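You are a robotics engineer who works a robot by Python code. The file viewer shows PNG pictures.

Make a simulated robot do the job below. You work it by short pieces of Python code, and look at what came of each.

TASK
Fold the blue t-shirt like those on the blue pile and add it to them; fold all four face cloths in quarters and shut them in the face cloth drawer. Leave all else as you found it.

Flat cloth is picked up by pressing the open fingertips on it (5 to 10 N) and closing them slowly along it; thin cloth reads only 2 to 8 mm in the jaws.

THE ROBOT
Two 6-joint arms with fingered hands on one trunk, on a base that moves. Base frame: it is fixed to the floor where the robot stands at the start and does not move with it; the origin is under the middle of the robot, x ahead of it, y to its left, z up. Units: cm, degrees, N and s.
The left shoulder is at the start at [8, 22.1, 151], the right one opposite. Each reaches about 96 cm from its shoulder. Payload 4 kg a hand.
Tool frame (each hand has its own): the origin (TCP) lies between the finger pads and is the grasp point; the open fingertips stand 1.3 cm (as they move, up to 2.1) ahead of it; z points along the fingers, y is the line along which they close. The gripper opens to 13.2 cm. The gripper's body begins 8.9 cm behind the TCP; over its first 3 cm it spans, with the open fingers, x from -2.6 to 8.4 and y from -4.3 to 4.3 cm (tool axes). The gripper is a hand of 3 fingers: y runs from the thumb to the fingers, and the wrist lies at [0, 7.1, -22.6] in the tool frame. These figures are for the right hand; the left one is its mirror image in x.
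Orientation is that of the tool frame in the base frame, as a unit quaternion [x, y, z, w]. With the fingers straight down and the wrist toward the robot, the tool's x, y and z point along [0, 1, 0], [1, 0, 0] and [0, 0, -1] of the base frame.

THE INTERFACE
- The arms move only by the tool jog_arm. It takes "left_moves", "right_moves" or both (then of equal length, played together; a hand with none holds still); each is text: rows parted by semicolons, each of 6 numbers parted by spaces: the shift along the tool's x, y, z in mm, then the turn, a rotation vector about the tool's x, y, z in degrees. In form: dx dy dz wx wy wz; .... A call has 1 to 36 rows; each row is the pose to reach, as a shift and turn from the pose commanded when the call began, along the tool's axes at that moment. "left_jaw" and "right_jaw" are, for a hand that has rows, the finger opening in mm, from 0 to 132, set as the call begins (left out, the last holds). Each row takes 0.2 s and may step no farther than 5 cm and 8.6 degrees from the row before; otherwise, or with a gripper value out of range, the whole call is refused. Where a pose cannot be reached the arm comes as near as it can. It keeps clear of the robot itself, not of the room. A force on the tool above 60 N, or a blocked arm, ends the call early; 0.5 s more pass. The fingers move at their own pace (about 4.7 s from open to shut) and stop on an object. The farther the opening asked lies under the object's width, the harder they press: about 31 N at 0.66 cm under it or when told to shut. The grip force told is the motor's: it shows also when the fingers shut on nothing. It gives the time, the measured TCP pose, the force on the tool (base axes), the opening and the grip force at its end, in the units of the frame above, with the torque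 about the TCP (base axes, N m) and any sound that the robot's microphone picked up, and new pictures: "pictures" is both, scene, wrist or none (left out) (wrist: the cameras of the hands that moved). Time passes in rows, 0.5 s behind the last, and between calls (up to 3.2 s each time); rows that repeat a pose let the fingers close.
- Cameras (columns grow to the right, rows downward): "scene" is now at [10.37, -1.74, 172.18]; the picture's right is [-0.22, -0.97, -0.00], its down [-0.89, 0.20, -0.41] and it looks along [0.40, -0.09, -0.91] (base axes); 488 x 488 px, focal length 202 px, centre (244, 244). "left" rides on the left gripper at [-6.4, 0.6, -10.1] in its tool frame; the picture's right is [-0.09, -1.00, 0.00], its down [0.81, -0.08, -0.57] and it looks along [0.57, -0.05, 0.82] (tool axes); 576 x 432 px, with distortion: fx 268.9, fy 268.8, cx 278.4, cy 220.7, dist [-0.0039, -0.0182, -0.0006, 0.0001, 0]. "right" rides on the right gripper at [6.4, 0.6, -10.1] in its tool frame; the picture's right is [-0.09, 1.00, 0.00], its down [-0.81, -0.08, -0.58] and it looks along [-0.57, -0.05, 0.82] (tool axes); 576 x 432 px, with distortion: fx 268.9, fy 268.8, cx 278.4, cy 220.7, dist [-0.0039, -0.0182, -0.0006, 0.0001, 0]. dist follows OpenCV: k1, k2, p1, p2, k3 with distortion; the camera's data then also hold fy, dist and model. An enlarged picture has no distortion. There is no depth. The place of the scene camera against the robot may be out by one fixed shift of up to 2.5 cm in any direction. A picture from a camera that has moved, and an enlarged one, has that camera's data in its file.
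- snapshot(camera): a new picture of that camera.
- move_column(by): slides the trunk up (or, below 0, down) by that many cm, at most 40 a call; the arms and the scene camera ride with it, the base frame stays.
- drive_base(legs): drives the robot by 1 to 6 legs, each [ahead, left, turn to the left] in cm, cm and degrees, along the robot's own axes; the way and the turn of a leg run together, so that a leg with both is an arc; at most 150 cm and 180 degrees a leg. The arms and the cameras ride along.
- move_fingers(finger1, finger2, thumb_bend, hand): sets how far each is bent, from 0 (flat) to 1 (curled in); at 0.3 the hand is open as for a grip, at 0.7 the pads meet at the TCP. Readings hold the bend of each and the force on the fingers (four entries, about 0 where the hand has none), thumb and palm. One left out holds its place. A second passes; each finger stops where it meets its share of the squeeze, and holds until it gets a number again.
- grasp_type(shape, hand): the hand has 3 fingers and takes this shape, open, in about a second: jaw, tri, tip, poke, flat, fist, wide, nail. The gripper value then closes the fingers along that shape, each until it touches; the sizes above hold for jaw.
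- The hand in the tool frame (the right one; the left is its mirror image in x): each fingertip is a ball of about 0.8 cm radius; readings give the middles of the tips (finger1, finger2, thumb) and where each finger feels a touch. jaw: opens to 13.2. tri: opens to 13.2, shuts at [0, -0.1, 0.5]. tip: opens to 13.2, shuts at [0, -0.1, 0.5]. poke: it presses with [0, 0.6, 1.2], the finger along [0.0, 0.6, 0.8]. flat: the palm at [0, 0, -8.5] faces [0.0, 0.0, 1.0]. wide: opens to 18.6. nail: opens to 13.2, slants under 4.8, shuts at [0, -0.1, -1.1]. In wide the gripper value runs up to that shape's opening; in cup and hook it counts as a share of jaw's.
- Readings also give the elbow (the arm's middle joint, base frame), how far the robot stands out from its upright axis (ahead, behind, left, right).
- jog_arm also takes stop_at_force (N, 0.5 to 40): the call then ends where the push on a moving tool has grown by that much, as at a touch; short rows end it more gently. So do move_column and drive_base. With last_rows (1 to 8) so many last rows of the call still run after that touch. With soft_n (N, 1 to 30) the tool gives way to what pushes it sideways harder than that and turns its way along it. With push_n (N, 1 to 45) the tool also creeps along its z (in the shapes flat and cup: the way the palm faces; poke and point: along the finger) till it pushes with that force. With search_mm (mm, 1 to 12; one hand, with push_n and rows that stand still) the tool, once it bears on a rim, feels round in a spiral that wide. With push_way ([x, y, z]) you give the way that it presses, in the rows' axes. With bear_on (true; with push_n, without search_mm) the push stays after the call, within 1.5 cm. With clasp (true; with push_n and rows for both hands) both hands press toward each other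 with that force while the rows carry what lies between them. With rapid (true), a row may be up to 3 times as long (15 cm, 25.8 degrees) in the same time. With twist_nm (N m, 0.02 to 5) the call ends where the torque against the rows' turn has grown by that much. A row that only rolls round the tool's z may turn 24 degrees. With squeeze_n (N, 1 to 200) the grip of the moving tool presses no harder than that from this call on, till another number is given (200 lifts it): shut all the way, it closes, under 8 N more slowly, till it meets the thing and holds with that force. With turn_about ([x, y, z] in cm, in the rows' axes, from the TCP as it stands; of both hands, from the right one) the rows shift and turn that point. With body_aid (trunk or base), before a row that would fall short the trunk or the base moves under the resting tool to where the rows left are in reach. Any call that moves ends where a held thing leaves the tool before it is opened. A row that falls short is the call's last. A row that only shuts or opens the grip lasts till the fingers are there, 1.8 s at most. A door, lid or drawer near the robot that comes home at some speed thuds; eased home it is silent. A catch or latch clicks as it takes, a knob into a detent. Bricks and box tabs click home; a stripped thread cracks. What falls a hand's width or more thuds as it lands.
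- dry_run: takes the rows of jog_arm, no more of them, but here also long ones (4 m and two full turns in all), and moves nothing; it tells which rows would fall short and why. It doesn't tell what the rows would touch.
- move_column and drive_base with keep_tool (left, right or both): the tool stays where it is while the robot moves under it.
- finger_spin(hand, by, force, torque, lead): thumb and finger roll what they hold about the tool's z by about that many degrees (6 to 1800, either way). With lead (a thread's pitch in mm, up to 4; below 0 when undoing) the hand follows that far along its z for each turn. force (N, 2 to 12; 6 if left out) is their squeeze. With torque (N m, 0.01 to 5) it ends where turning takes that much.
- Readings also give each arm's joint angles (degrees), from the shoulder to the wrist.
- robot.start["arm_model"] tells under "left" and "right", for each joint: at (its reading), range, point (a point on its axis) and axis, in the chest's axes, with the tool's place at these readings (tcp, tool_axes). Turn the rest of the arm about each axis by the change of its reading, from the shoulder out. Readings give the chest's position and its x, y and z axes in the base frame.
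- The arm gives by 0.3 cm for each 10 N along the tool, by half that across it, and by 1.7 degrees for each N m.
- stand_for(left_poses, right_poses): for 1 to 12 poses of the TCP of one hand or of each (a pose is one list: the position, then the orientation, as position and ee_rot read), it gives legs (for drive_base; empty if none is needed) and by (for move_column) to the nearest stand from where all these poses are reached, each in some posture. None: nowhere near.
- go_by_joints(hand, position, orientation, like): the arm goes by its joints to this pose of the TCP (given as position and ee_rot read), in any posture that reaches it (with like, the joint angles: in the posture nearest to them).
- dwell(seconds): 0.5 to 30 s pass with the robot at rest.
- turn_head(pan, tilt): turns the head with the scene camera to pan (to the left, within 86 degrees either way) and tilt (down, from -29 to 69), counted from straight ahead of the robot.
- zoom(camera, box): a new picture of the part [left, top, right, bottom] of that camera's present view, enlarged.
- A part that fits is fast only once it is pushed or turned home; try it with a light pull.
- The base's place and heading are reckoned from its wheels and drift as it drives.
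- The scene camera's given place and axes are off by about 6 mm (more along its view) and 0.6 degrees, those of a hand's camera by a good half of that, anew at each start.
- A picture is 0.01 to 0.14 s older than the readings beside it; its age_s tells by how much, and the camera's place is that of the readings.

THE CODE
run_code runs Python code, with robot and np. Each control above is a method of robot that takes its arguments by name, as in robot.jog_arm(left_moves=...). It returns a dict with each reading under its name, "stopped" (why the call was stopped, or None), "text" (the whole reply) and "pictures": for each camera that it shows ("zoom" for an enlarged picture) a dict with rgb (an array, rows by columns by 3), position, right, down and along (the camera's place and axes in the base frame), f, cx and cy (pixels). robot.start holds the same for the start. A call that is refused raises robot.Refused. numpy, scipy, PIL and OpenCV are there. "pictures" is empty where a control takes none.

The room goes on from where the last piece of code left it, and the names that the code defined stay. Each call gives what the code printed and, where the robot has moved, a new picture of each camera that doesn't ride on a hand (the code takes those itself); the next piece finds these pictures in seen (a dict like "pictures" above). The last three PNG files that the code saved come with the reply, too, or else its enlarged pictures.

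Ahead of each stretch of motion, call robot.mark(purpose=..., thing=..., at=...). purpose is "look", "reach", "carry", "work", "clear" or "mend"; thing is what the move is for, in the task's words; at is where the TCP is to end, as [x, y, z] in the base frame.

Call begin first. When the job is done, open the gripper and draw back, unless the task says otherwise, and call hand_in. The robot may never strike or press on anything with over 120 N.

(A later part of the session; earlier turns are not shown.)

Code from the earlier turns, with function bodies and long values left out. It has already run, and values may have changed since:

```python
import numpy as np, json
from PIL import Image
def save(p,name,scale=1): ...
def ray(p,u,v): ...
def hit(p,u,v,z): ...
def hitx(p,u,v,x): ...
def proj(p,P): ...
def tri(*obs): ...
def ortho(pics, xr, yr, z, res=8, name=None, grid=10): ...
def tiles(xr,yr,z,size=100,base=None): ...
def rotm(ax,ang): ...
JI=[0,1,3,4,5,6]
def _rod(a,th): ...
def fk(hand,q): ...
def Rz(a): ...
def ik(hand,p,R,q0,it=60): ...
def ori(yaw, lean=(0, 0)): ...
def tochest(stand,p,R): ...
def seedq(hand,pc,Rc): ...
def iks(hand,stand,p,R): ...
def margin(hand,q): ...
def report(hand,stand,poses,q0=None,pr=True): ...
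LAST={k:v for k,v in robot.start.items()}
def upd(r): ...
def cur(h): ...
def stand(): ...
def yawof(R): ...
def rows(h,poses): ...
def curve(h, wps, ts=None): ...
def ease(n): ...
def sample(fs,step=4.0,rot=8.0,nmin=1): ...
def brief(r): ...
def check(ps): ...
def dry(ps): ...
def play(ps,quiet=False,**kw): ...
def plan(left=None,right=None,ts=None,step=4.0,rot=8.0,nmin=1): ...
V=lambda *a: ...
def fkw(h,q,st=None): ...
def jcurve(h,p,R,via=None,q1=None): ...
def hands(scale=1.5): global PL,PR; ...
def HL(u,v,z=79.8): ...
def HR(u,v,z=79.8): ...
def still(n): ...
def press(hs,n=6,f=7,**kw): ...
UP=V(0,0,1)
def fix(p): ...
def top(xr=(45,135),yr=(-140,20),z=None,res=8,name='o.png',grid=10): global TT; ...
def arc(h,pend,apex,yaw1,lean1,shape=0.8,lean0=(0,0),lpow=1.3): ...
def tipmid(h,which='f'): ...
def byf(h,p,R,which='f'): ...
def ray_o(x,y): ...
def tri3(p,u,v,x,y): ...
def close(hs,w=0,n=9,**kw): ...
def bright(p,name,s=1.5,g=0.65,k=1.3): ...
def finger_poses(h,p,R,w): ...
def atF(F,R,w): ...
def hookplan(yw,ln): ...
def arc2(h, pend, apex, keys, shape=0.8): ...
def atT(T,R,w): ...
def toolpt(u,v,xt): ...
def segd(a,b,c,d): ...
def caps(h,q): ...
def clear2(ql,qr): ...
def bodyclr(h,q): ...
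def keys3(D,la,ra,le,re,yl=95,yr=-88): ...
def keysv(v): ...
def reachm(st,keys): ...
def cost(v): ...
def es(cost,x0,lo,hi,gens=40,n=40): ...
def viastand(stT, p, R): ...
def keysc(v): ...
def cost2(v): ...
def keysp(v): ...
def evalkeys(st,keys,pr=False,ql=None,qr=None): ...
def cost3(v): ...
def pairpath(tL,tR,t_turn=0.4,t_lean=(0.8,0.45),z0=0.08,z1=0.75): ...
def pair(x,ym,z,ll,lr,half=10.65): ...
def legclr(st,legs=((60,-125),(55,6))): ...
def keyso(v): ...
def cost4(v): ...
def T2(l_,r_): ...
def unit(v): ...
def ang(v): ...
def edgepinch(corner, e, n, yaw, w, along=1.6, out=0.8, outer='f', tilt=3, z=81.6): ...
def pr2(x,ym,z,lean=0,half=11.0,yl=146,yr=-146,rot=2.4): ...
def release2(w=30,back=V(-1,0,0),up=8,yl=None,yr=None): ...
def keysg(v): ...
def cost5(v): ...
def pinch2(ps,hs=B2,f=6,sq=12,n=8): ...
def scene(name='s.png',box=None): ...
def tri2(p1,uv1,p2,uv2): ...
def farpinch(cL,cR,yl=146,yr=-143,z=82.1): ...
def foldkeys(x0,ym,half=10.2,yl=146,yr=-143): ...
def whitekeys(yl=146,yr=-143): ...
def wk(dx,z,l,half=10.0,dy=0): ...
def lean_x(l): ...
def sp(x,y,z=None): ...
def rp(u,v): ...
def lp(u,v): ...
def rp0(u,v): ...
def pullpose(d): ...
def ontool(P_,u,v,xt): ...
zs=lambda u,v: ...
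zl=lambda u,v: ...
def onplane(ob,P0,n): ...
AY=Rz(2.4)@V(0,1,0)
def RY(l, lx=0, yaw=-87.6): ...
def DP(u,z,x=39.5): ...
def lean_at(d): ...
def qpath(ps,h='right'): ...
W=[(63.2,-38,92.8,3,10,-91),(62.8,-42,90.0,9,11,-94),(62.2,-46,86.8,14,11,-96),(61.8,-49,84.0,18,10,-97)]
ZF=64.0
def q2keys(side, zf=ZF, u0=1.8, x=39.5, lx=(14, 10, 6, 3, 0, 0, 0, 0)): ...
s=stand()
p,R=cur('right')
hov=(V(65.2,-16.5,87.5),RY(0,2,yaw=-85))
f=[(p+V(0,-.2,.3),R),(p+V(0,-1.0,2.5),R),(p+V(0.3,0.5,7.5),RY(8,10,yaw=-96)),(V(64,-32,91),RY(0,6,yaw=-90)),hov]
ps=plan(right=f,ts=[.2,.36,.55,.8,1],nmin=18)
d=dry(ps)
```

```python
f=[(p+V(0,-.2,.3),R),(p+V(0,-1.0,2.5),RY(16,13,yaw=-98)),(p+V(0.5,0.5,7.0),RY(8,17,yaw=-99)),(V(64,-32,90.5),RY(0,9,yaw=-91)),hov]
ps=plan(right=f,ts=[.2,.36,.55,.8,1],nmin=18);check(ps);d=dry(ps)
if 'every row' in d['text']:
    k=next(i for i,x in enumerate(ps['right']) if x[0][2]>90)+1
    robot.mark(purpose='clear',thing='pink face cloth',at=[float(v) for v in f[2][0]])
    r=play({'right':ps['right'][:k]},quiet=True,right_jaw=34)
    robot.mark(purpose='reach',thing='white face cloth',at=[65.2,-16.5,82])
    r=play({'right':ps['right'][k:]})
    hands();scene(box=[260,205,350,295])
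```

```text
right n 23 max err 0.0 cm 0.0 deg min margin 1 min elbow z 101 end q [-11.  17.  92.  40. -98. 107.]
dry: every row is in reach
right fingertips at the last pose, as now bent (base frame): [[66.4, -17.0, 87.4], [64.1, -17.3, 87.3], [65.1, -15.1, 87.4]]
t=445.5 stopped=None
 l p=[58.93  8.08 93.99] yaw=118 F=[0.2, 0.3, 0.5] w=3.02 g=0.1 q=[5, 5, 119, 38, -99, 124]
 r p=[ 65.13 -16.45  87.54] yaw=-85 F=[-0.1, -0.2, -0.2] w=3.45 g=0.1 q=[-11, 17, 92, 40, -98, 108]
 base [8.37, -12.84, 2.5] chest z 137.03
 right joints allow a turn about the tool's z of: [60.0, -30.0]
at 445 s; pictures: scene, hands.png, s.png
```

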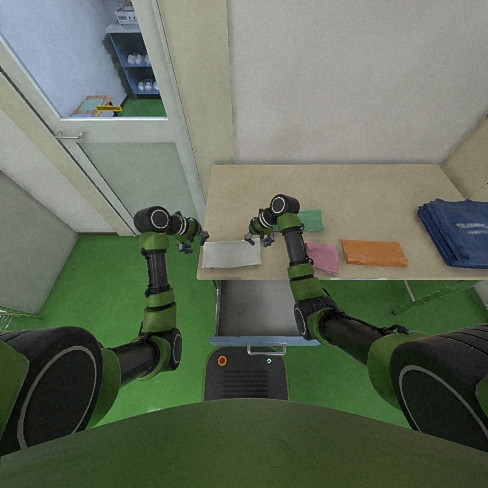

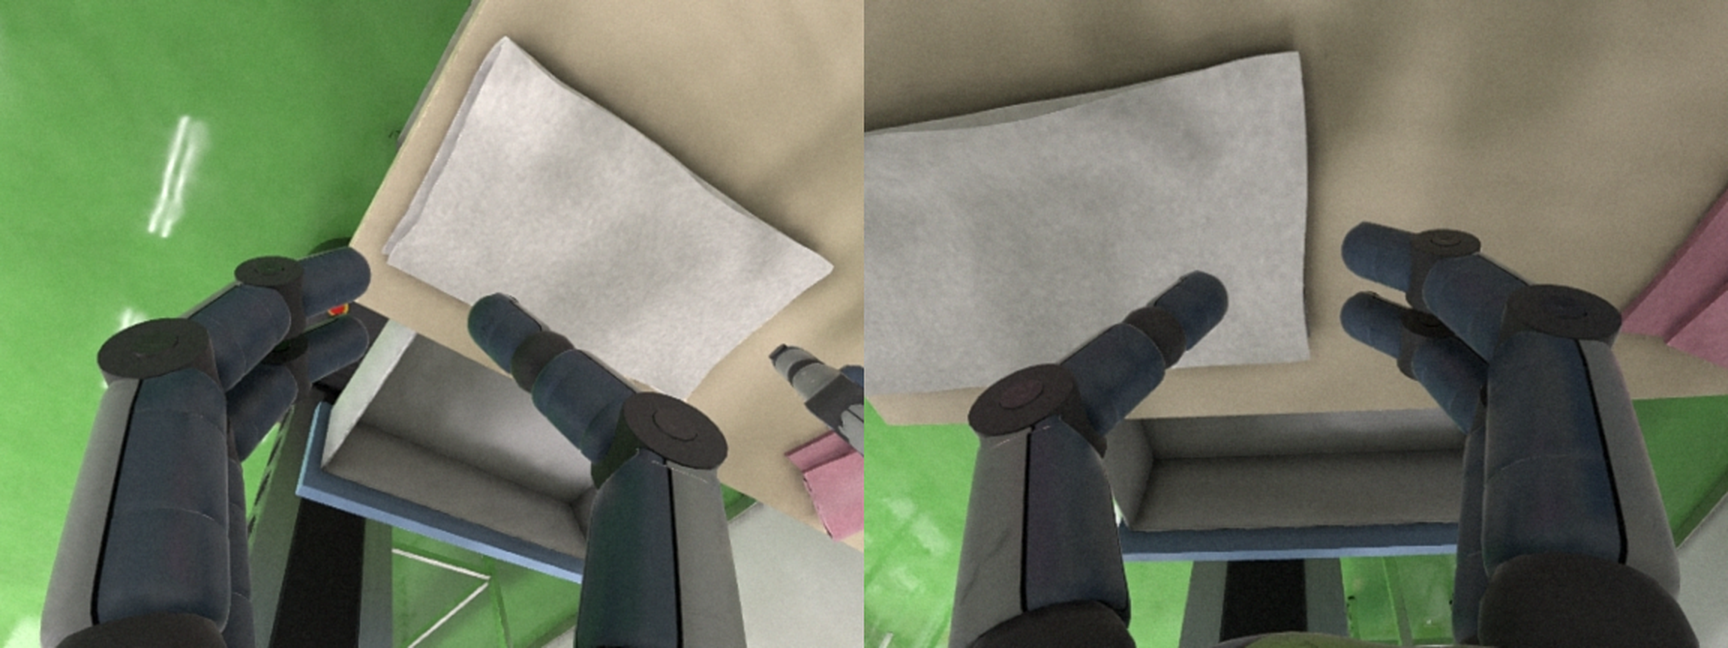

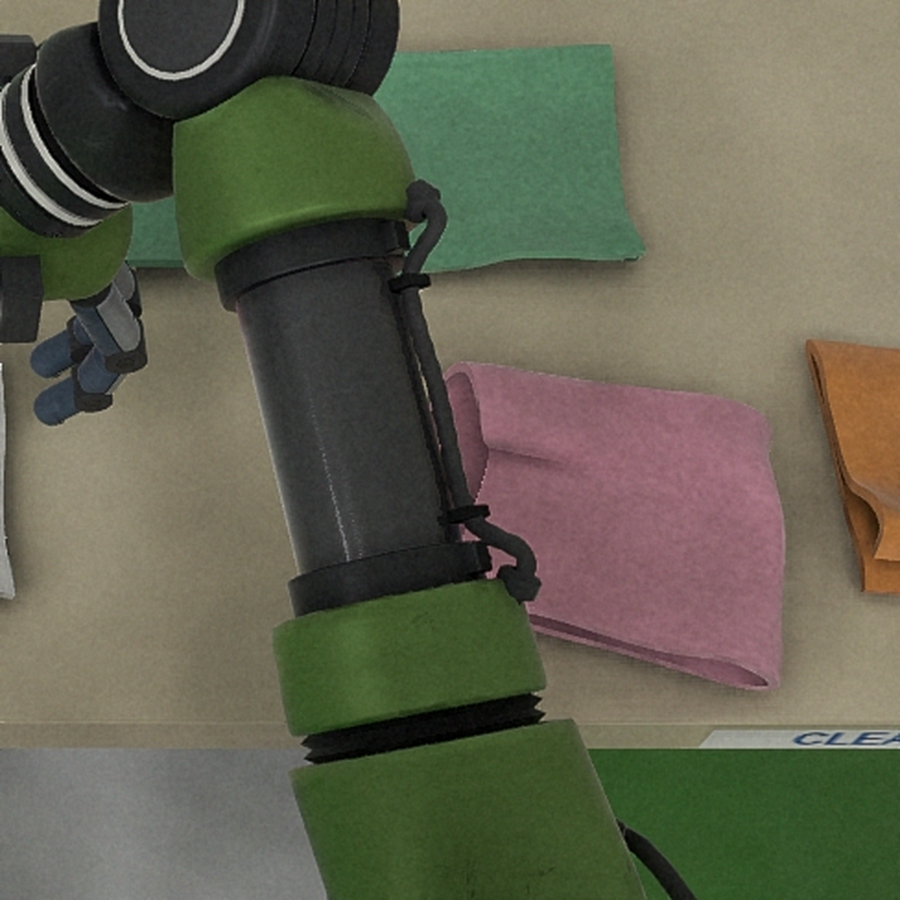

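```python
c1=HR(1298,52,81.2);c2=HR(1309,358,80.6);cm=HR(1305,215,80.7);print(c1,c2,cm)
def endpinch(c1,c2,cm,outer,w=34,out=0.75,bias=0.0,tilt=5):
    # c1 far corner, c2 near corner, cm a point on the edge near its middle; outer 'f': cloth lies to +y, 't': cloth lies to -y
    e=unit((c1-c2)*V(1,1,0));m=(c1+c2)/2+e*bias;nl=V(-e[1],e[0],0)
    m=m+nl*((cm-m)@nl)
    yw=np.degrees(np.arctan2(-nl[1],-nl[0]));n=nl if outer=='f' else -nl
    P=m+n*(w/20+0.87-out)-n*0.5*np.sin(np.radians(tilt));P[2]=82.4
    return P,ori(yw,(n*tilt)[:2])
b=endpinch(c1,c2,cm,'f');print(b[0],yawof(b[1]),finger_poses('right',*b,34))
ps=plan(right=[(b[0]+UP*2,b[1]),b],ts=[.6,1],nmin=5)
d=dry(ps)
if 'every row' in d['text'] and abs(b[0][0]-65.2)<1.2 and abs(b[0][1]+16)<1.2:
    r=play(ps,quiet=True);r=press(('right',),6,7)
    if r['right_force'][2]<4.5: r=press(('right',),4,7)
    hands();Image.open('hands.png').save('before.png')
    if r['right_force'][2]>4:
        r=press(('right',),9,7,squeeze_n=14,right_jaw=0);hands();print(LAST['right_fingertips'])
```

```text
[ 71.67 -17.09  81.2 ] [ 58.16 -17.88  80.6 ] [ 65.9  -17.48  80.7 ]
[ 64.82 -15.77  82.4 ] -86.67438538100211 [array([ 66.2, -18.2,  81.7]), array([ 63.8, -18.3,  81.7]), array([ 64.7, -13.2,  82.2])]
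dry: every row is in reach
right fingertips at the last pose, as now bent (base frame): [[66.1, -18.2, 81.6], [63.7, -18.3, 81.6], [64.6, -13.2, 82.2]]
t=448.2 stopped=None
 l p=[58.89  8.07 94.  ] yaw=118 F=[0.1, 0.5, 0.3] w=3.02 g=0.0 q=[5, 5, 119, 38, -99, 124]
 r p=[ 64.81 -15.69  81.68] yaw=-86 F=[-0.7, -1.1, 6.9] w=3.5 g=0.1 q=[-10, 16, 83, 44, -90, 102]
 base [8.37, -12.84, 2.5] chest z 137.04
 right joints allow a turn about the tool's z of: [60.0, -40.0]
t=452.2 stopped=None
 l p=[58.91  8.1  93.99] yaw=118 F=[-0.1, 0.0, 0.7] w=3.02 g=0.0 q=[5, 5, 119, 38, -99, 124]
 r p=[ 64.83 -15.58  81.6 ] yaw=-86 F=[0.6, 1.4, 6.4] w=0.97 g=13.8 q=[-10, 16, 82, 45, -90, 102]
 base [8.37, -12.84, 2.5] chest z 137.03
 right joints allow a turn about the tool's z of: [60.0, -40.0]
[[1.23, 0.03, 0.4], [-1.24, 0.24, 0.53], [0.07, -2.14, 0.36]]
at 452 s; pictures: scene, before.png, hands.png
```

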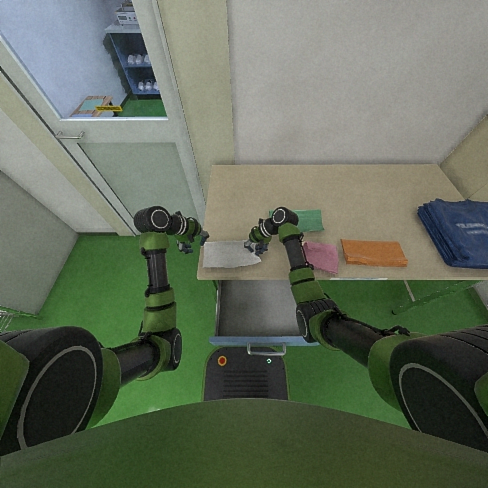

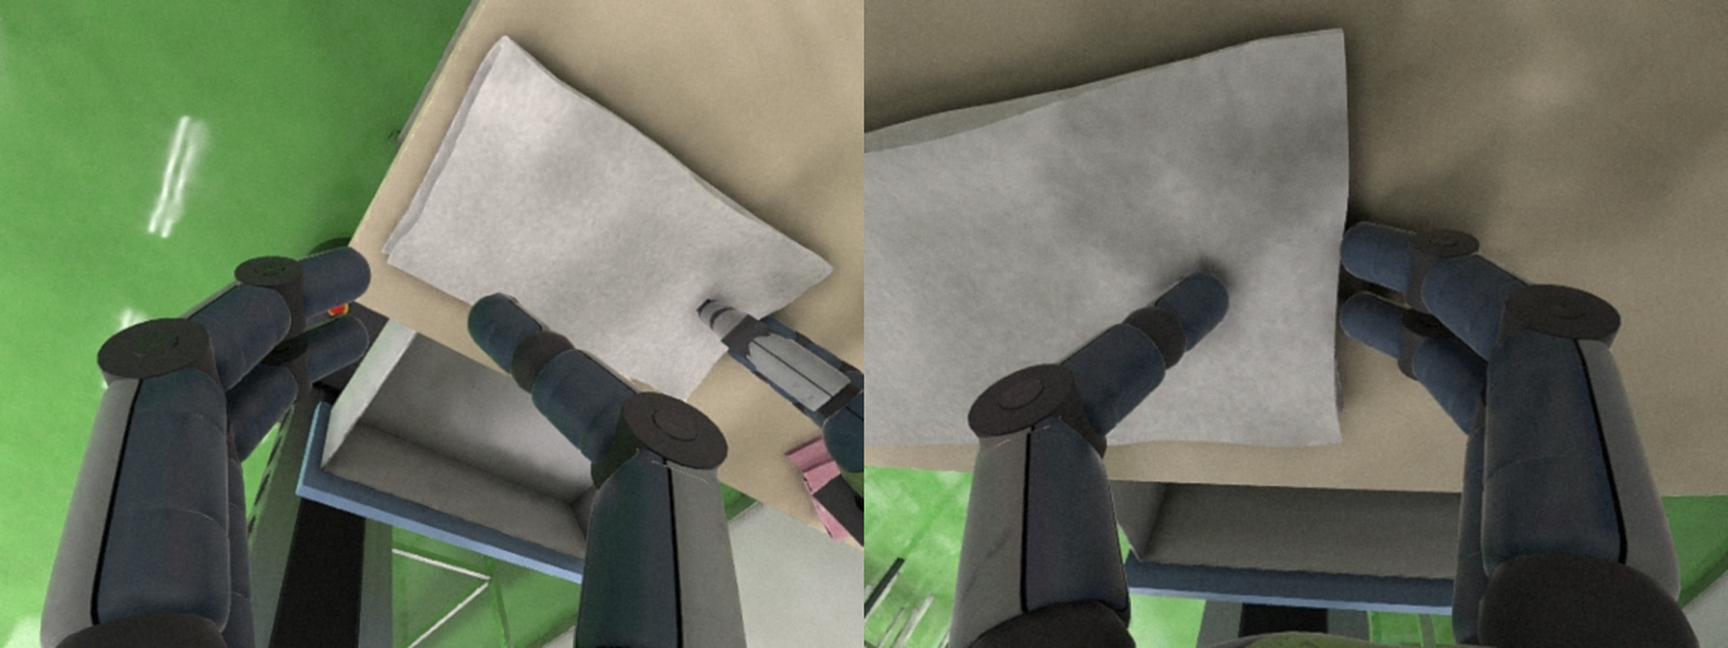

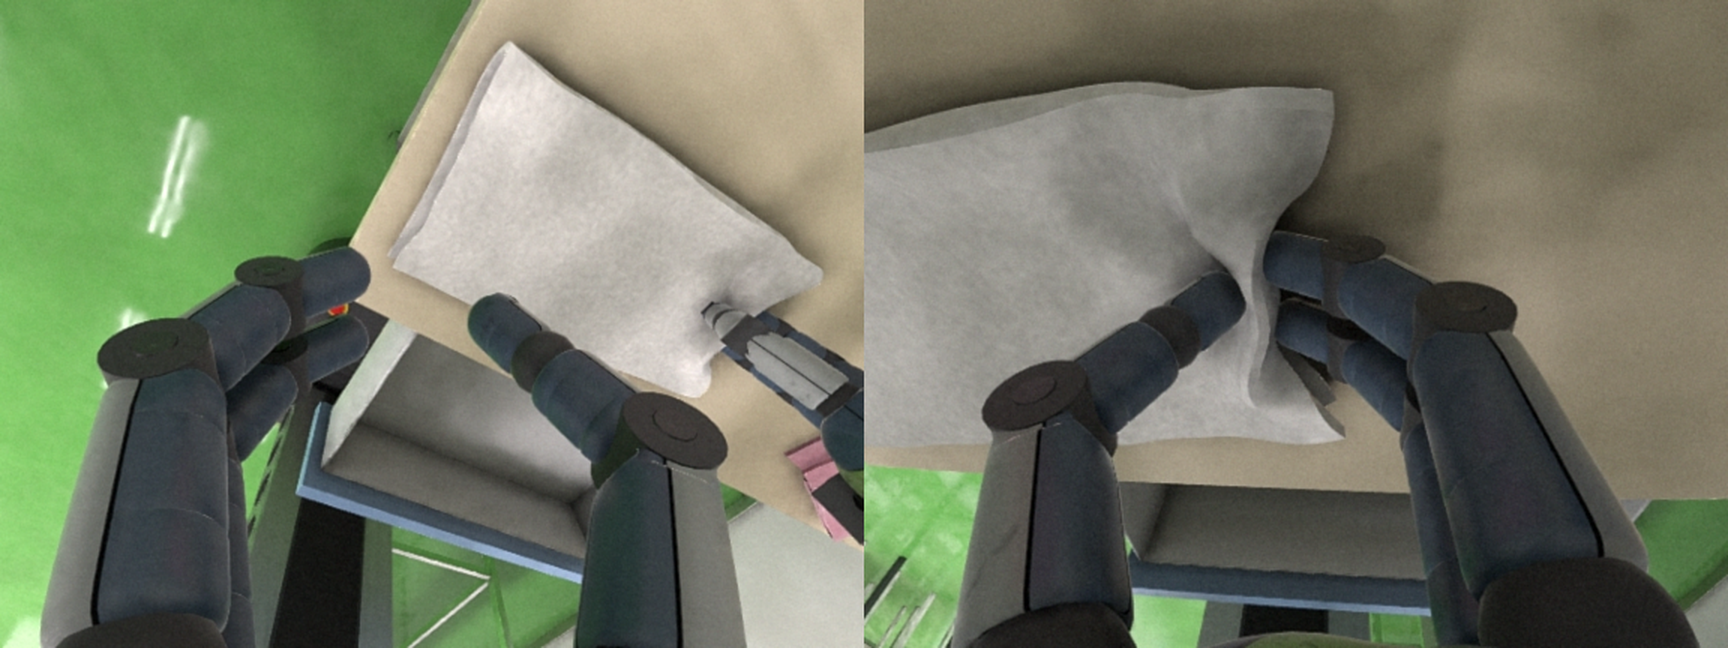

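```python
robot.mark(purpose='carry',thing='white face cloth',at=[64.8,-15.6,93.6])
r=upd(robot.move_column(by=12));brief(r);hands();scene(box=[190,215,300,325])
```

```text
t=454.4 stopped=None
 l p=[ 58.96   8.09 105.97] yaw=118 F=[0.1, -0.3, 0.7] w=3.02 g=0.1 q=[5, 5, 119, 38, -99, 124]
 r p=[ 64.81 -15.65  93.26] yaw=-86 F=[-0.5, -0.4, -0.6] w=0.93 g=14.1 q=[-10, 16, 82, 44, -90, 102]
 base [8.37, -12.84, 2.5] chest z 148.97
at 454 s; pictures: scene, hands.png, s.png
```

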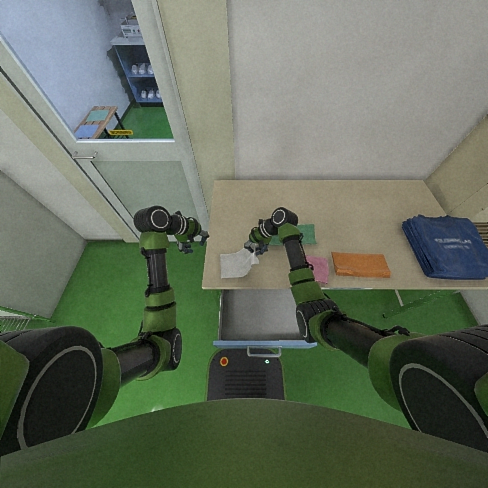

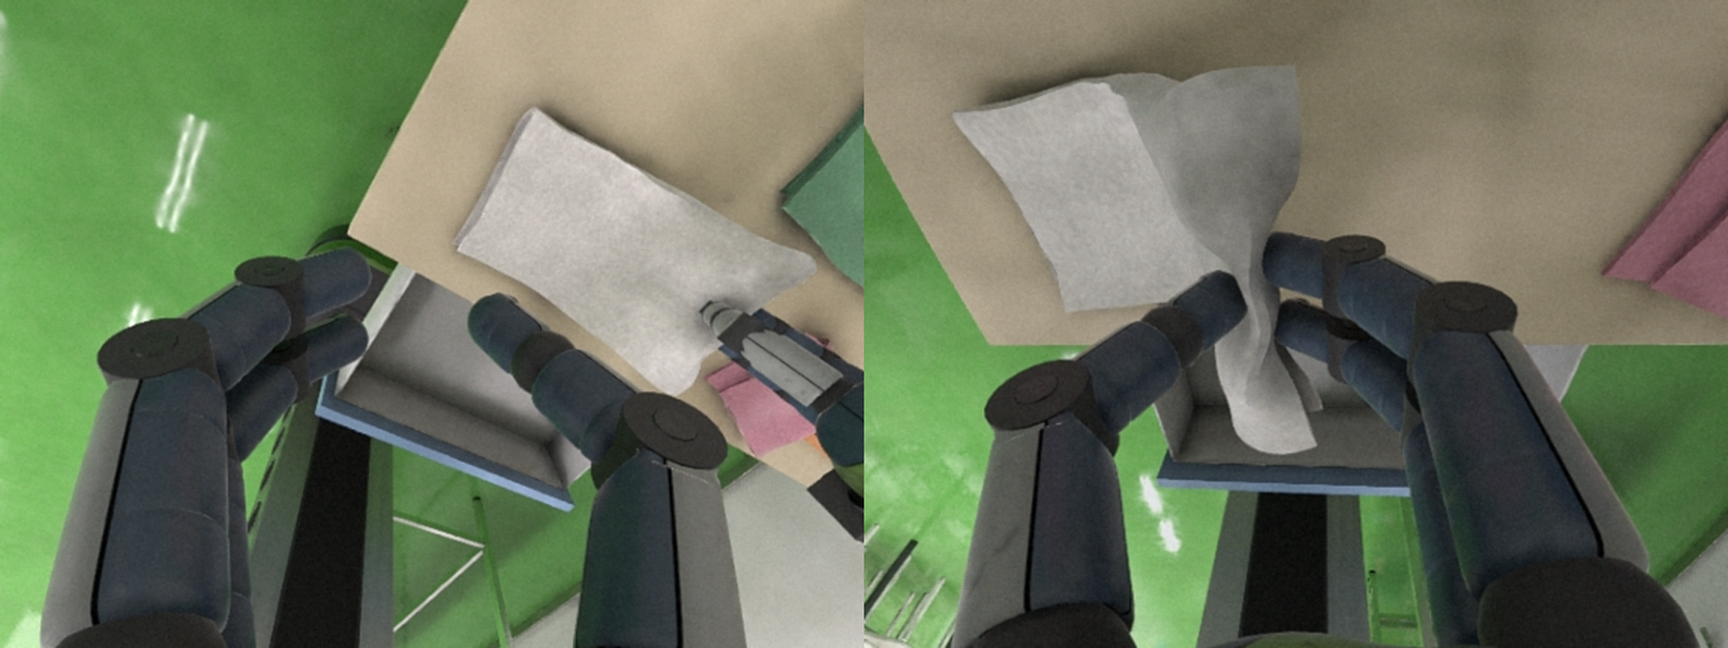

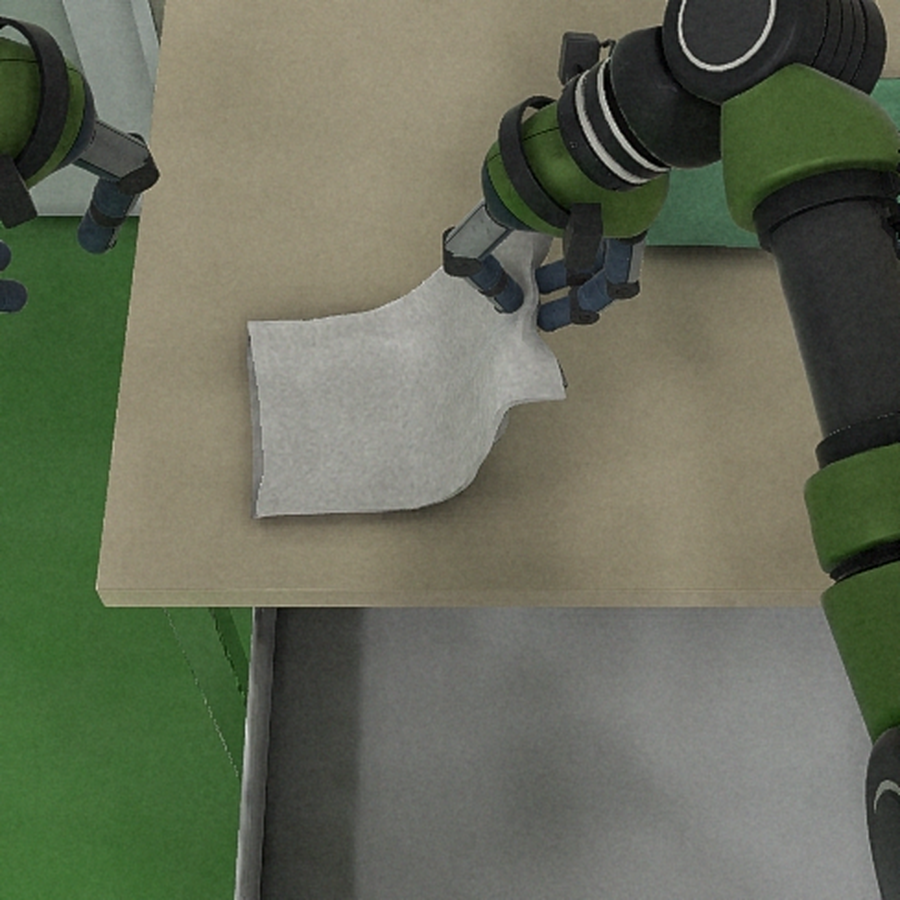

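```python
p,R=cur('right')
def q2keys(side,zf=ZF,u0=1.8,x=39.7):
    W=[(u0-5.5,25.6,0),(u0+1.5,23.4,-2),(u0+7.5,20.8,-5),(u0+12.5,16.6,-8),(u0+16,10.8,-10),(u0+12.5,12.2,-12),(u0+6.7,9,-18),(u0+2.4,3.6,-26)]
    return [(DP(side*u,zf+z,x),RY(-side*l,0)) for (u,z,l) in W]
K=q2keys(-1)
f=[(V(63.5,-14.5,103),RY(2,2,yaw=-87)),(V(55,-15,106.3),RY(0,4)),(V(44,-16.3,105.3),RY(0,6)),(V(40.2,-16.9,99),RY(0,3)),(K[0][0]+UP*0.6,K[0][1])]
ps=plan(right=f,step=2.8);check(ps);d=dry(ps)
d2=dry({'right':ps['right'][::2]+K})
if 'every row' in d['text']:
    robot.mark(purpose='carry',thing='white face cloth',at=[float(v) for v in K[0][0]])
    r=play(ps);hands();scene(box=[200,260,340,400])
```

```text
right n 22 max err 0.0 cm 0.0 deg min margin 11 min elbow z 111 end q [-23. -21. 118.  37. -81. 112.]
dry: every row is in reach
right fingertips at the last pose, as now bent (base frame): [[40.7, -17.1, 89.8], [38.3, -17.3, 89.7], [39.4, -15.0, 89.9]]
dry: every row is in reach
right fingertips at the last pose, as now bent (base frame): [[41.0, -25.1, 67.2], [38.6, -25.4, 67.2], [39.8, -23.3, 66.4]]
t=459.1 stopped=None
 l p=[ 58.93   8.09 105.97] yaw=118 F=[0.0, -0.3, 0.4] w=3.02 g=0.0 q=[5, 5, 119, 38, -99, 124]
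 r p=[ 39.55 -17.    90.25] yaw=-88 F=[0.4, 0.0, -0.5] w=0.9 g=14.0 q=[-23, -21, 118, 37, -81, 112]
 base [8.37, -12.84, 2.5] chest z 148.97
 right joints allow a turn about the tool's z of: [40.0, -50.0]
at 460 s; pictures: scene, hands.png, s.png
```

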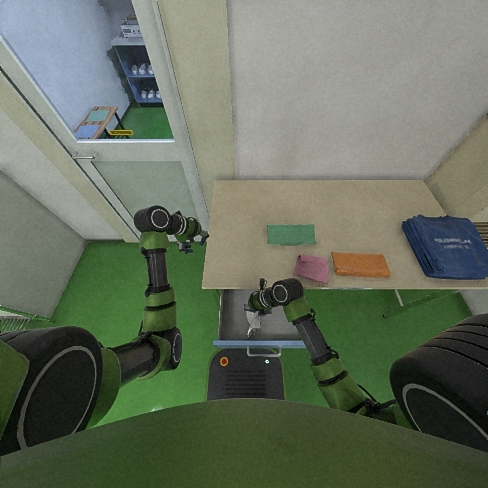

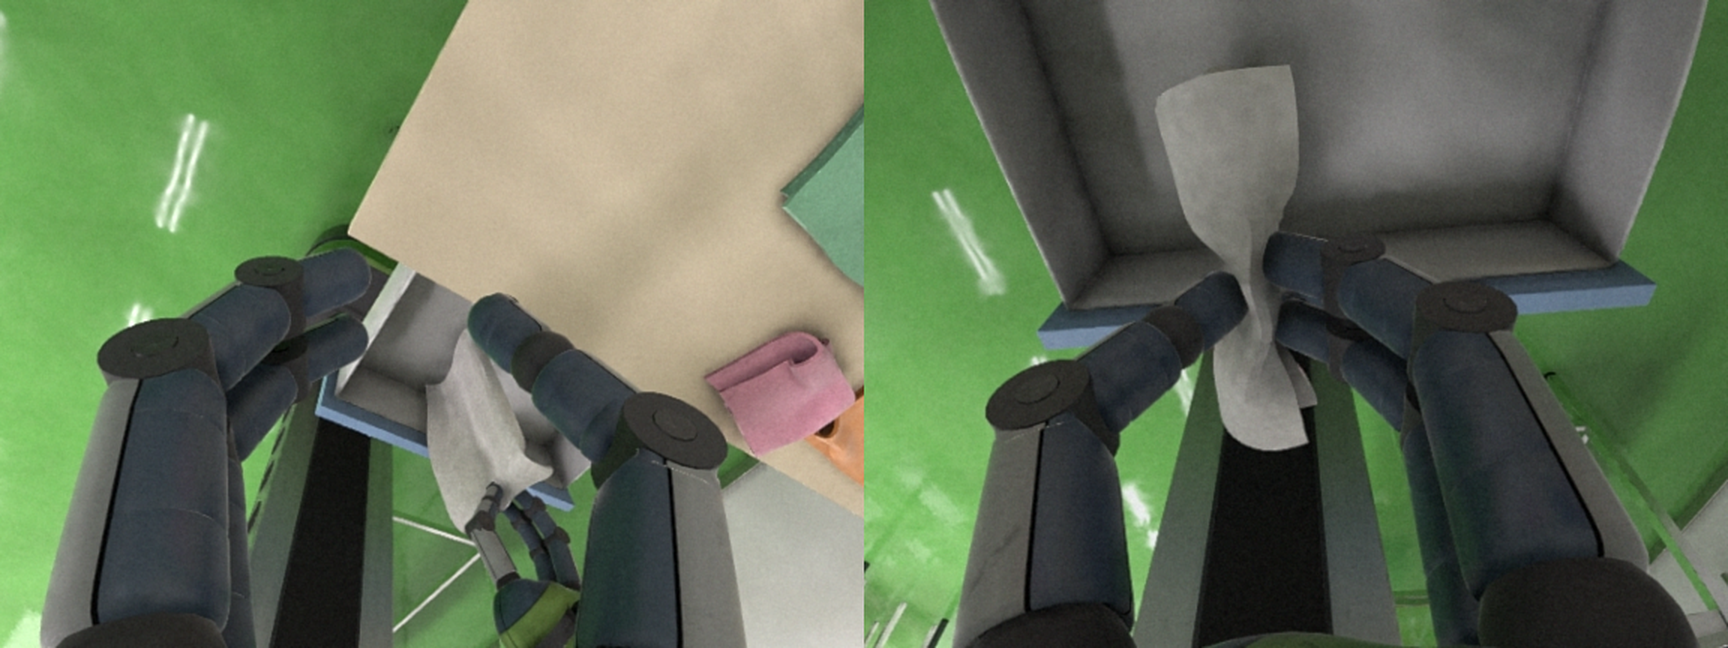

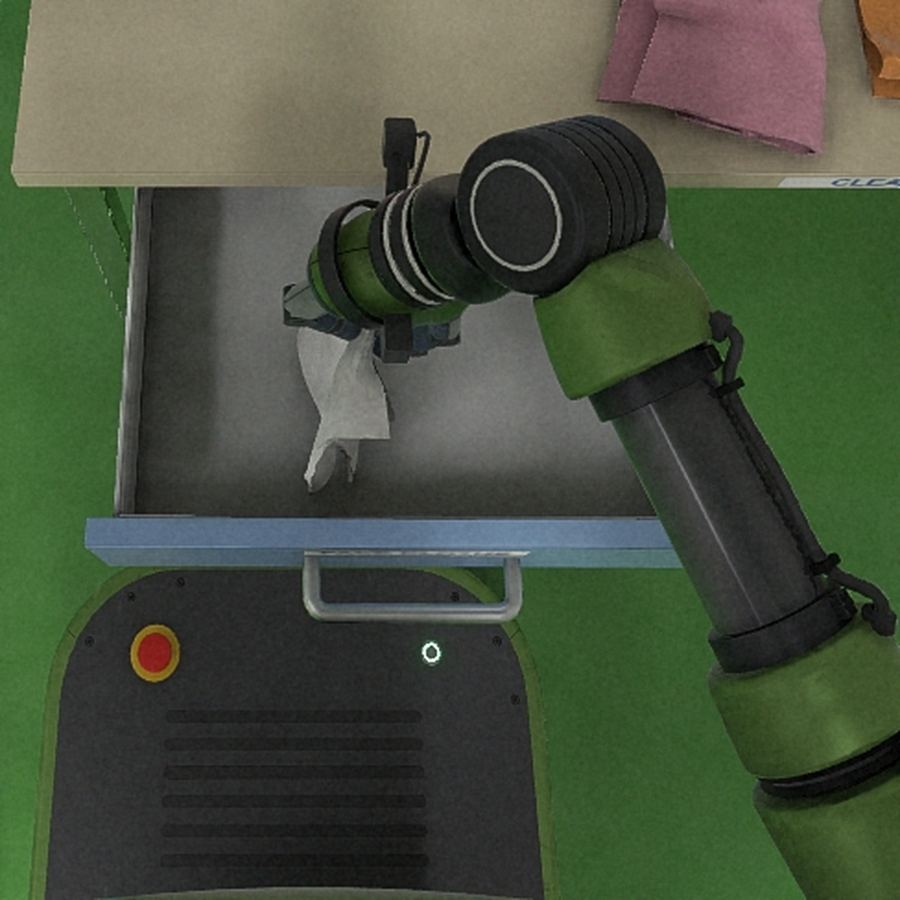

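```python
Z=fix(robot.zoom(camera='scene',box=[200,260,340,400])['pictures']['zoom']);k=Z['rgb'].shape[1]/900
X,e_=tri((Z,310*k,491*k),lp(427,385));print(X,e_)
```

```text
[ 32.79 -13.84  65.84] [0.25, 0.25]
at 460 s; pictures: 949_zoom.png
```

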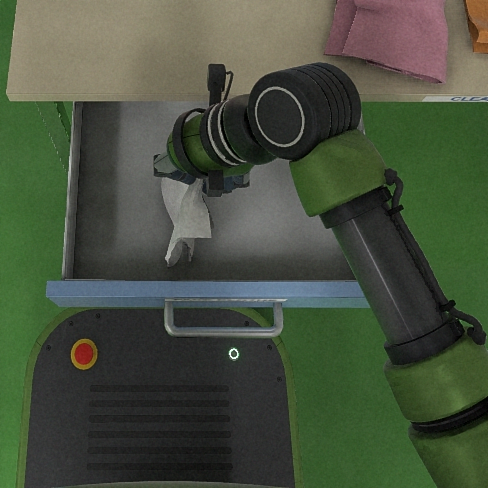

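```python
K=q2keys(-1,x=40)
K0=(DP(0.5,88.5,39.9),RY(-1))
ps=plan(right=[K0]+K[1:5],step=2.4,rot=5);check(ps);d=dry(ps)
if 'every row' in d['text']:
    robot.mark(purpose='work',thing='white face cloth',at=[float(v) for v in K[4][0]])
    r=play(ps);hands();scene(box=[200,260,340,400])
```

```text
right n 14 max err 0.0 cm 0.0 deg min margin 24 min elbow z 112 end q [ 20. -17.  90.  28. -84.  65.]
dry: every row is in reach
right fingertips at the last pose, as now bent (base frame): [[41.9, -38.8, 74.4], [39.6, -39.0, 74.3], [40.7, -36.9, 74.2]]
t=463.5 stopped=None
 l p=[ 58.93   8.07 105.97] yaw=118 F=[0.4, -0.1, 0.4] w=3.02 g=0.0 q=[5, 5, 119, 38, -99, 124]
 r p=[ 40.71 -38.7   74.83] yaw=-88 F=[0.2, -0.4, 0.0] w=0.85 g=13.8 q=[19, -18, 90, 28, -84, 65]
 base [8.37, -12.84, 2.5] chest z 148.97
 right joints allow a turn about the tool's z of: [30.0, -260.0]
at 463 s; pictures: scene, hands.png, s.png
```

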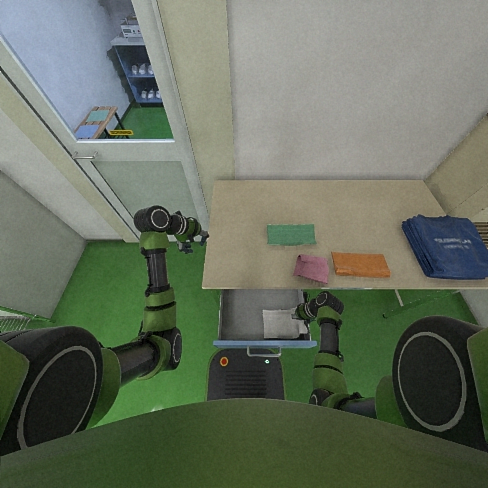

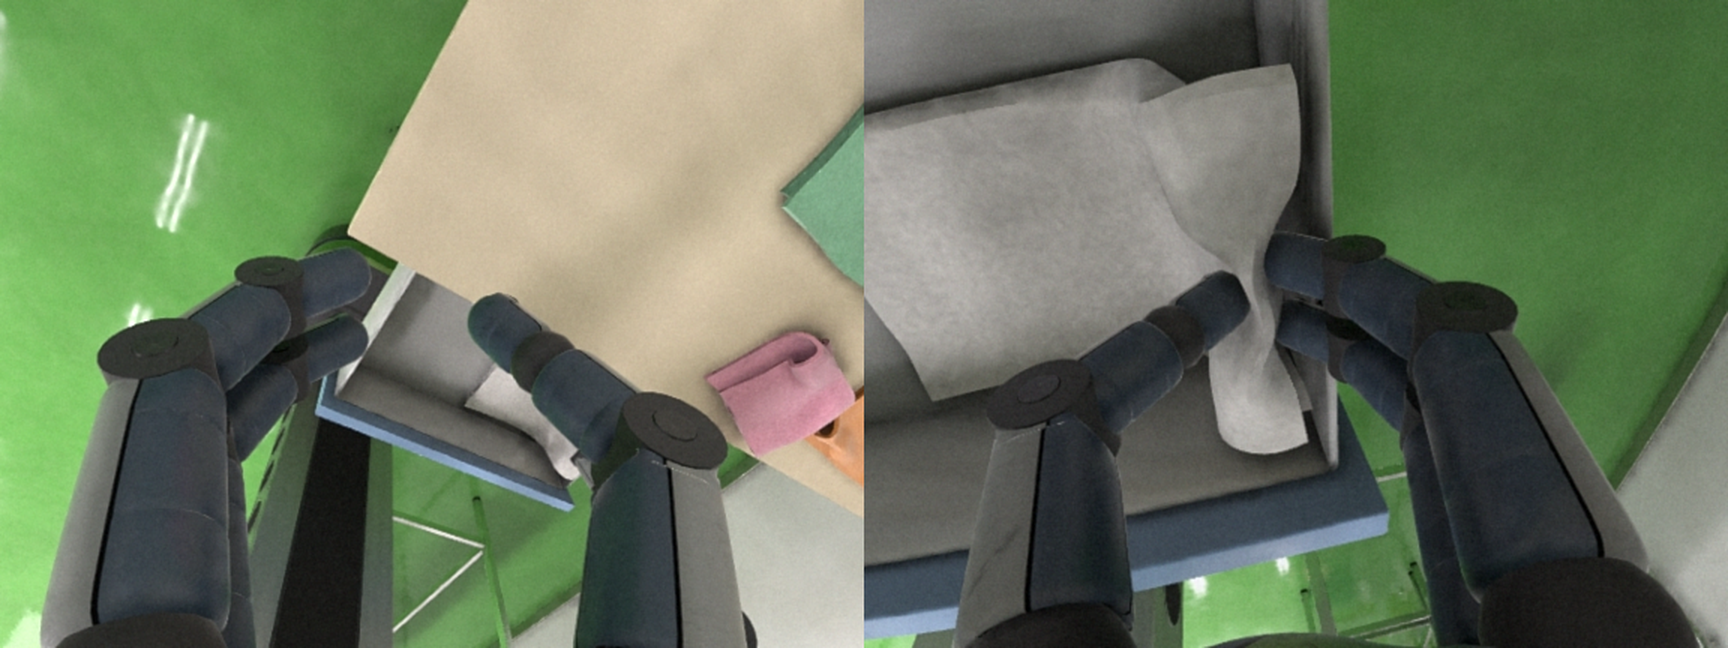

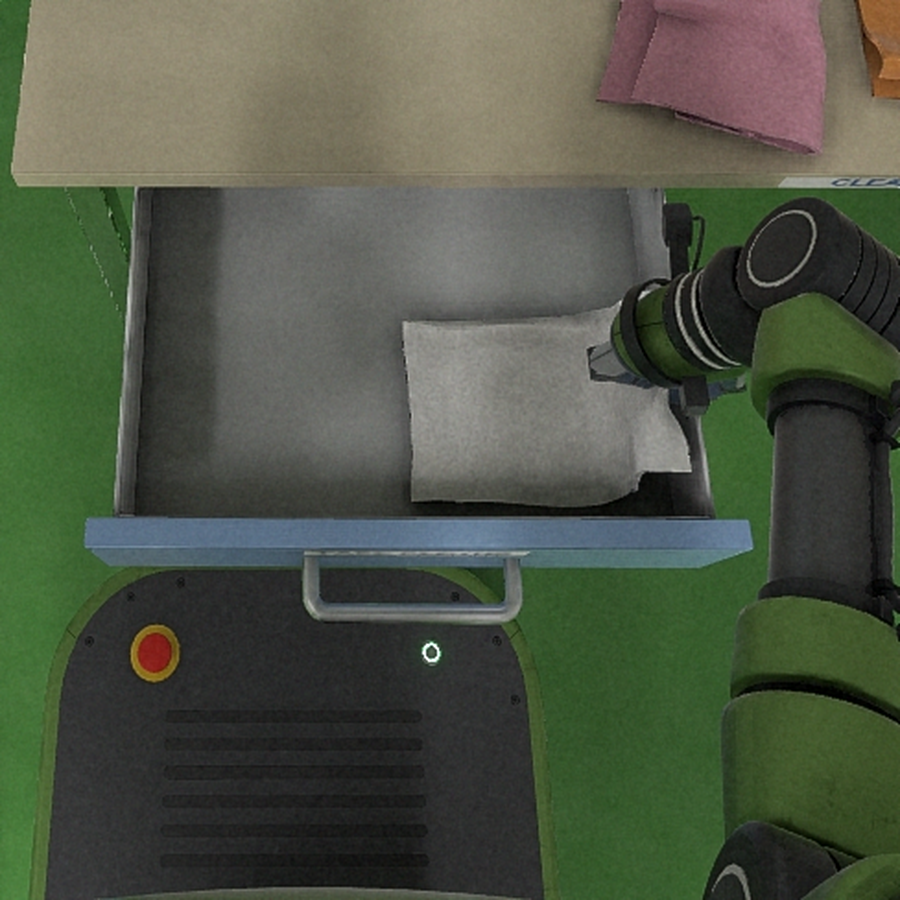

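```python
Z=fix(robot.zoom(camera='scene',box=[200,260,340,400])['pictures']['zoom']);k=Z['rgb'].shape[1]/900
X,e_=tri((Z,412*k,501*k),lp(465,406),rp(933,400));print(X,e_)
print(hit(Z,403*k,322*k,X[2]+0.5),hit(Z,412*k,501*k,X[2]),HR(933,400,X[2]),HR(864,300,X[2]))
ZL=robot.zoom(camera='left',box=[290,220,410,330])['pictures']['zoom']
ZS=robot.zoom(camera='scene',box=[255,300,315,350])['pictures']['zoom']
```

```text
[ 32.76 -21.21  66.42] [0.48, 0.18, 0.49]
[ 45.35 -21.    66.92] [ 32.51 -21.62  66.42] [ 33.16 -20.93  66.42] [ 39.29 -21.    66.42]
at 463 s; pictures: 956_zoom.png, 957_zoom.png, 958_zoom.png
```

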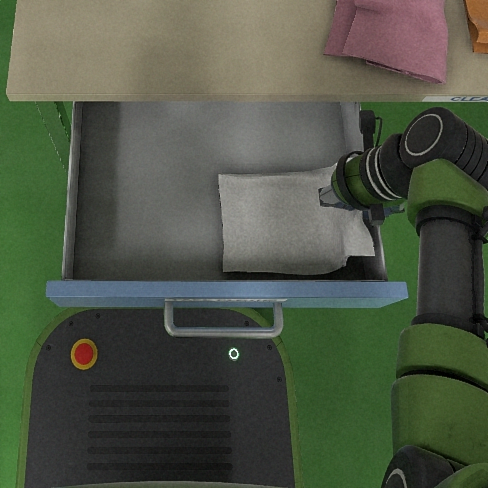

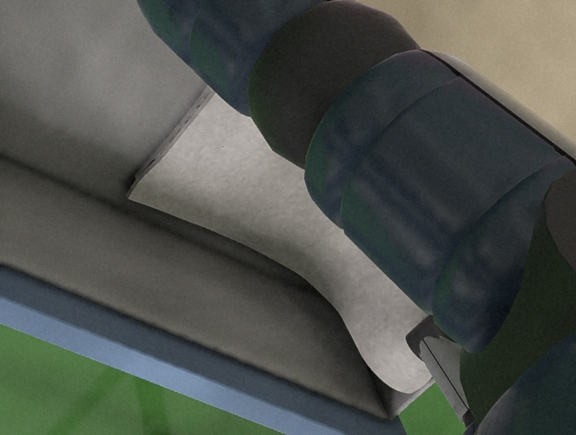

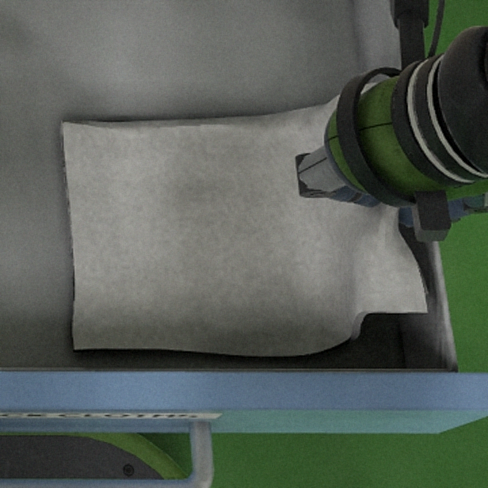

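```python
def backkeys(side,ye,xc,ztop,off=4.5,lean=32):
    # ye: y of the free end; ztop: top of the lower half
    W=[(12.3,10.8,12),(8.2,7.8,23),(off,2.9,lean)]
    return [(V(xc,ye,ztop+z)+AY*side*u,RY(-side*l,0)) for u,z,l in W]
K=backkeys(-1,-21.1,39.4,66.3)
print([np.round(k[0],1) for k in K])
ps=plan(right=K,step=2.0,rot=5);check(ps);d=dry(ps)
if 'every row' in d['text']:
    robot.mark(purpose='work',thing='white face cloth',at=[float(v) for v in K[-1][0]])
    r=play(ps);hands();scene(box=[230,280,330,380])
```

```text
[array([ 39.9, -33.4,  77.1]), array([ 39.7, -29.3,  74.1]), array([ 39.6, -25.6,  69.2])]
right n 14 max err 0.0 cm 0.0 deg min margin 16 min elbow z 111 end q [ 24.  -2.  47.  60. -93.  40.]
dry: every row is in reach
right fingertips at the last pose, as now bent (base frame): [[40.8, -25.4, 68.8], [38.4, -25.5, 68.6], [39.5, -23.8, 69.9]]
t=467.1 stopped=None
 l p=[ 58.92   8.07 105.97] yaw=118 F=[-0.1, 0.0, 0.6] w=3.02 g=0.0 q=[5, 5, 119, 38, -99, 124]
 r p=[ 39.59 -25.59  69.21] yaw=-87 F=[0.4, 0.2, 0.2] w=0.8 g=13.9 q=[24, -2, 47, 60, -93, 41]
 base [8.37, -12.84, 2.5] chest z 148.97
 right joints allow a turn about the tool's z of: [100.0, -230.0]
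at 467 s; pictures: scene, hands.png, s.png
```

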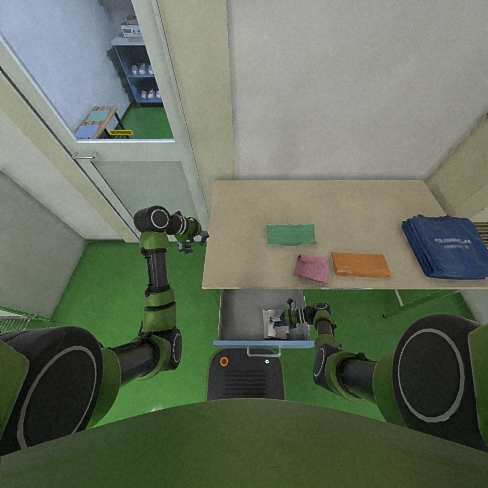

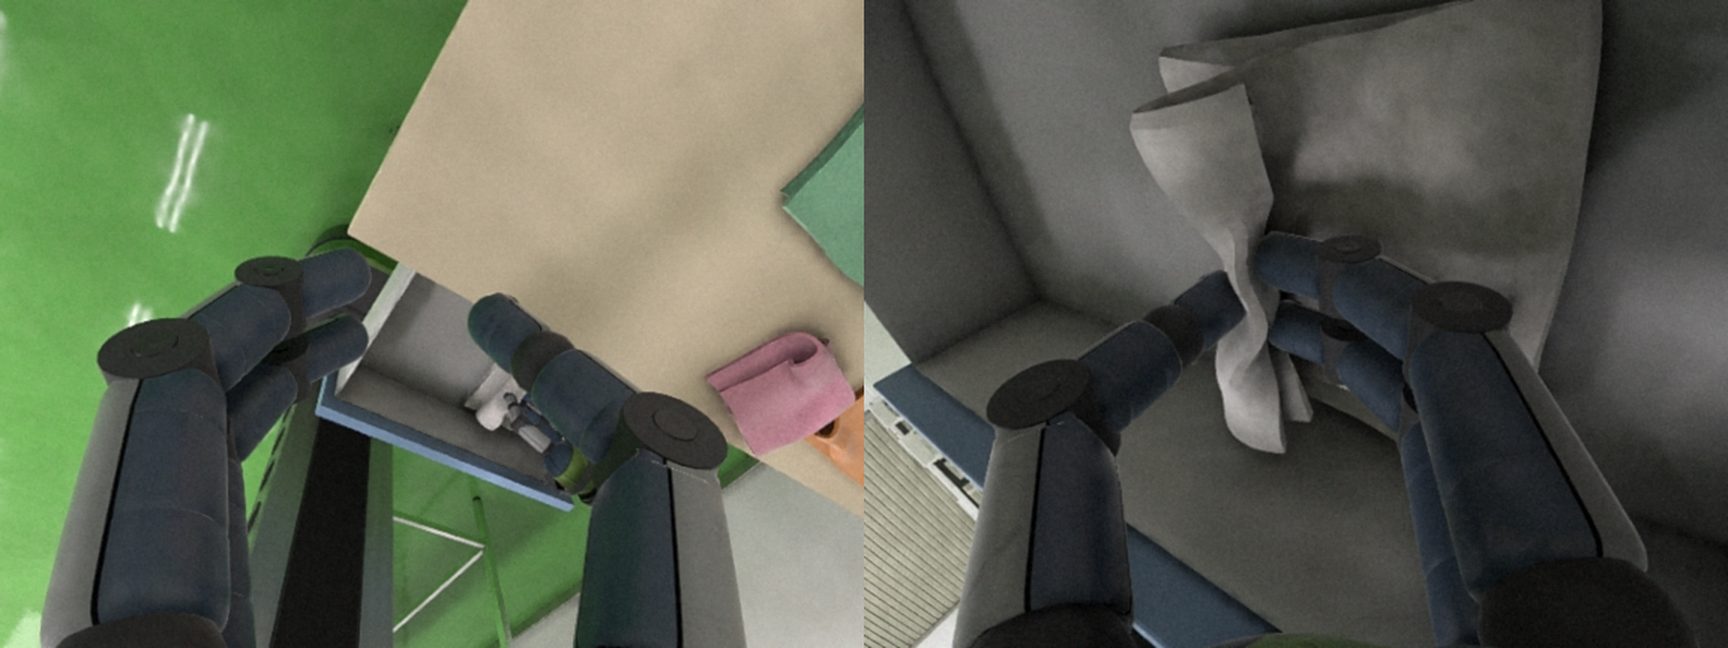

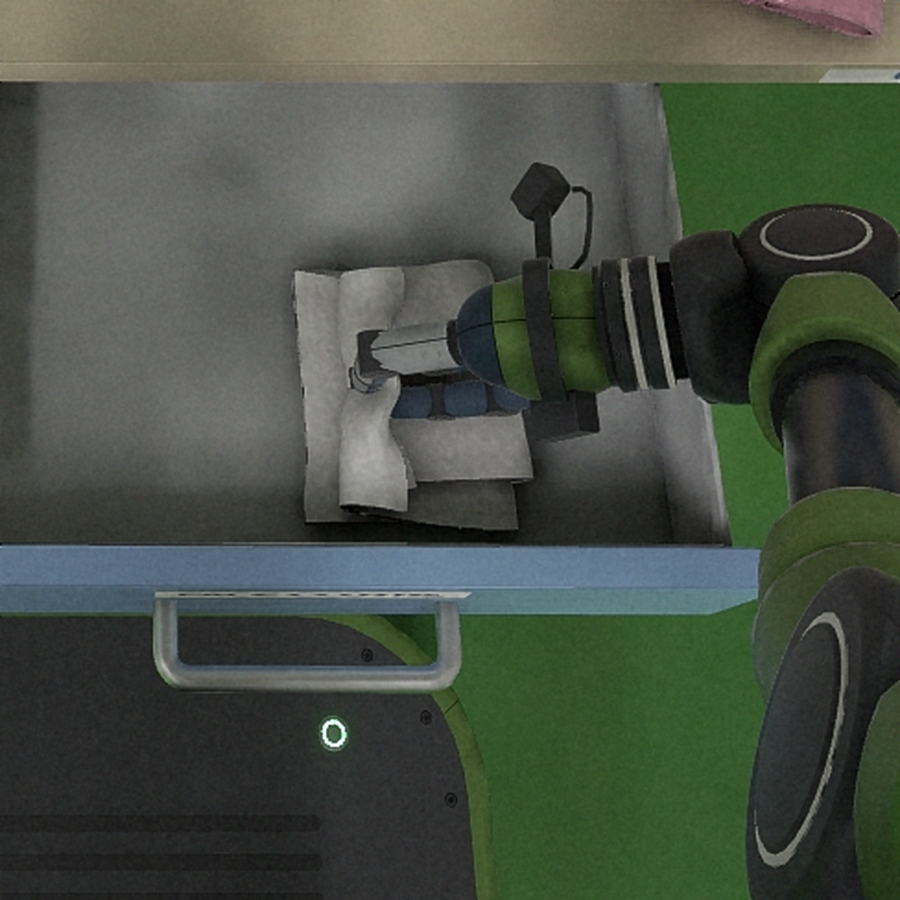

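```python
ZS=robot.zoom(camera='scene',box=[258,300,304,346])['pictures']['zoom']
Image.fromarray(np.clip((ZS['rgb']/255.)**0.65*255,0,255).astype(np.uint8)).resize((976,976),Image.LANCZOS).save('z.png')
Image.fromarray(np.clip((PR['rgb']/255.)**0.55*255,0,255).astype(np.uint8)).resize((1152,864),Image.LANCZOS).save('zr.png')
ZL=robot.zoom(camera='left',box=[295,225,395,325])['pictures']['zoom'];Image.fromarray(ZL['rgb']).resize((900,int(900*ZL['rgb'].shape[0]/ZL['rgb'].shape[1])),Image.LANCZOS).save('zl.png')
print(LAST['right_fingertips'])
```

```text
[[1.17, -0.06, 0.41], [-1.17, 0.01, 0.3], [0.02, -1.95, 0.27]]
at 467 s; pictures: z.png, zr.png, zl.png
```

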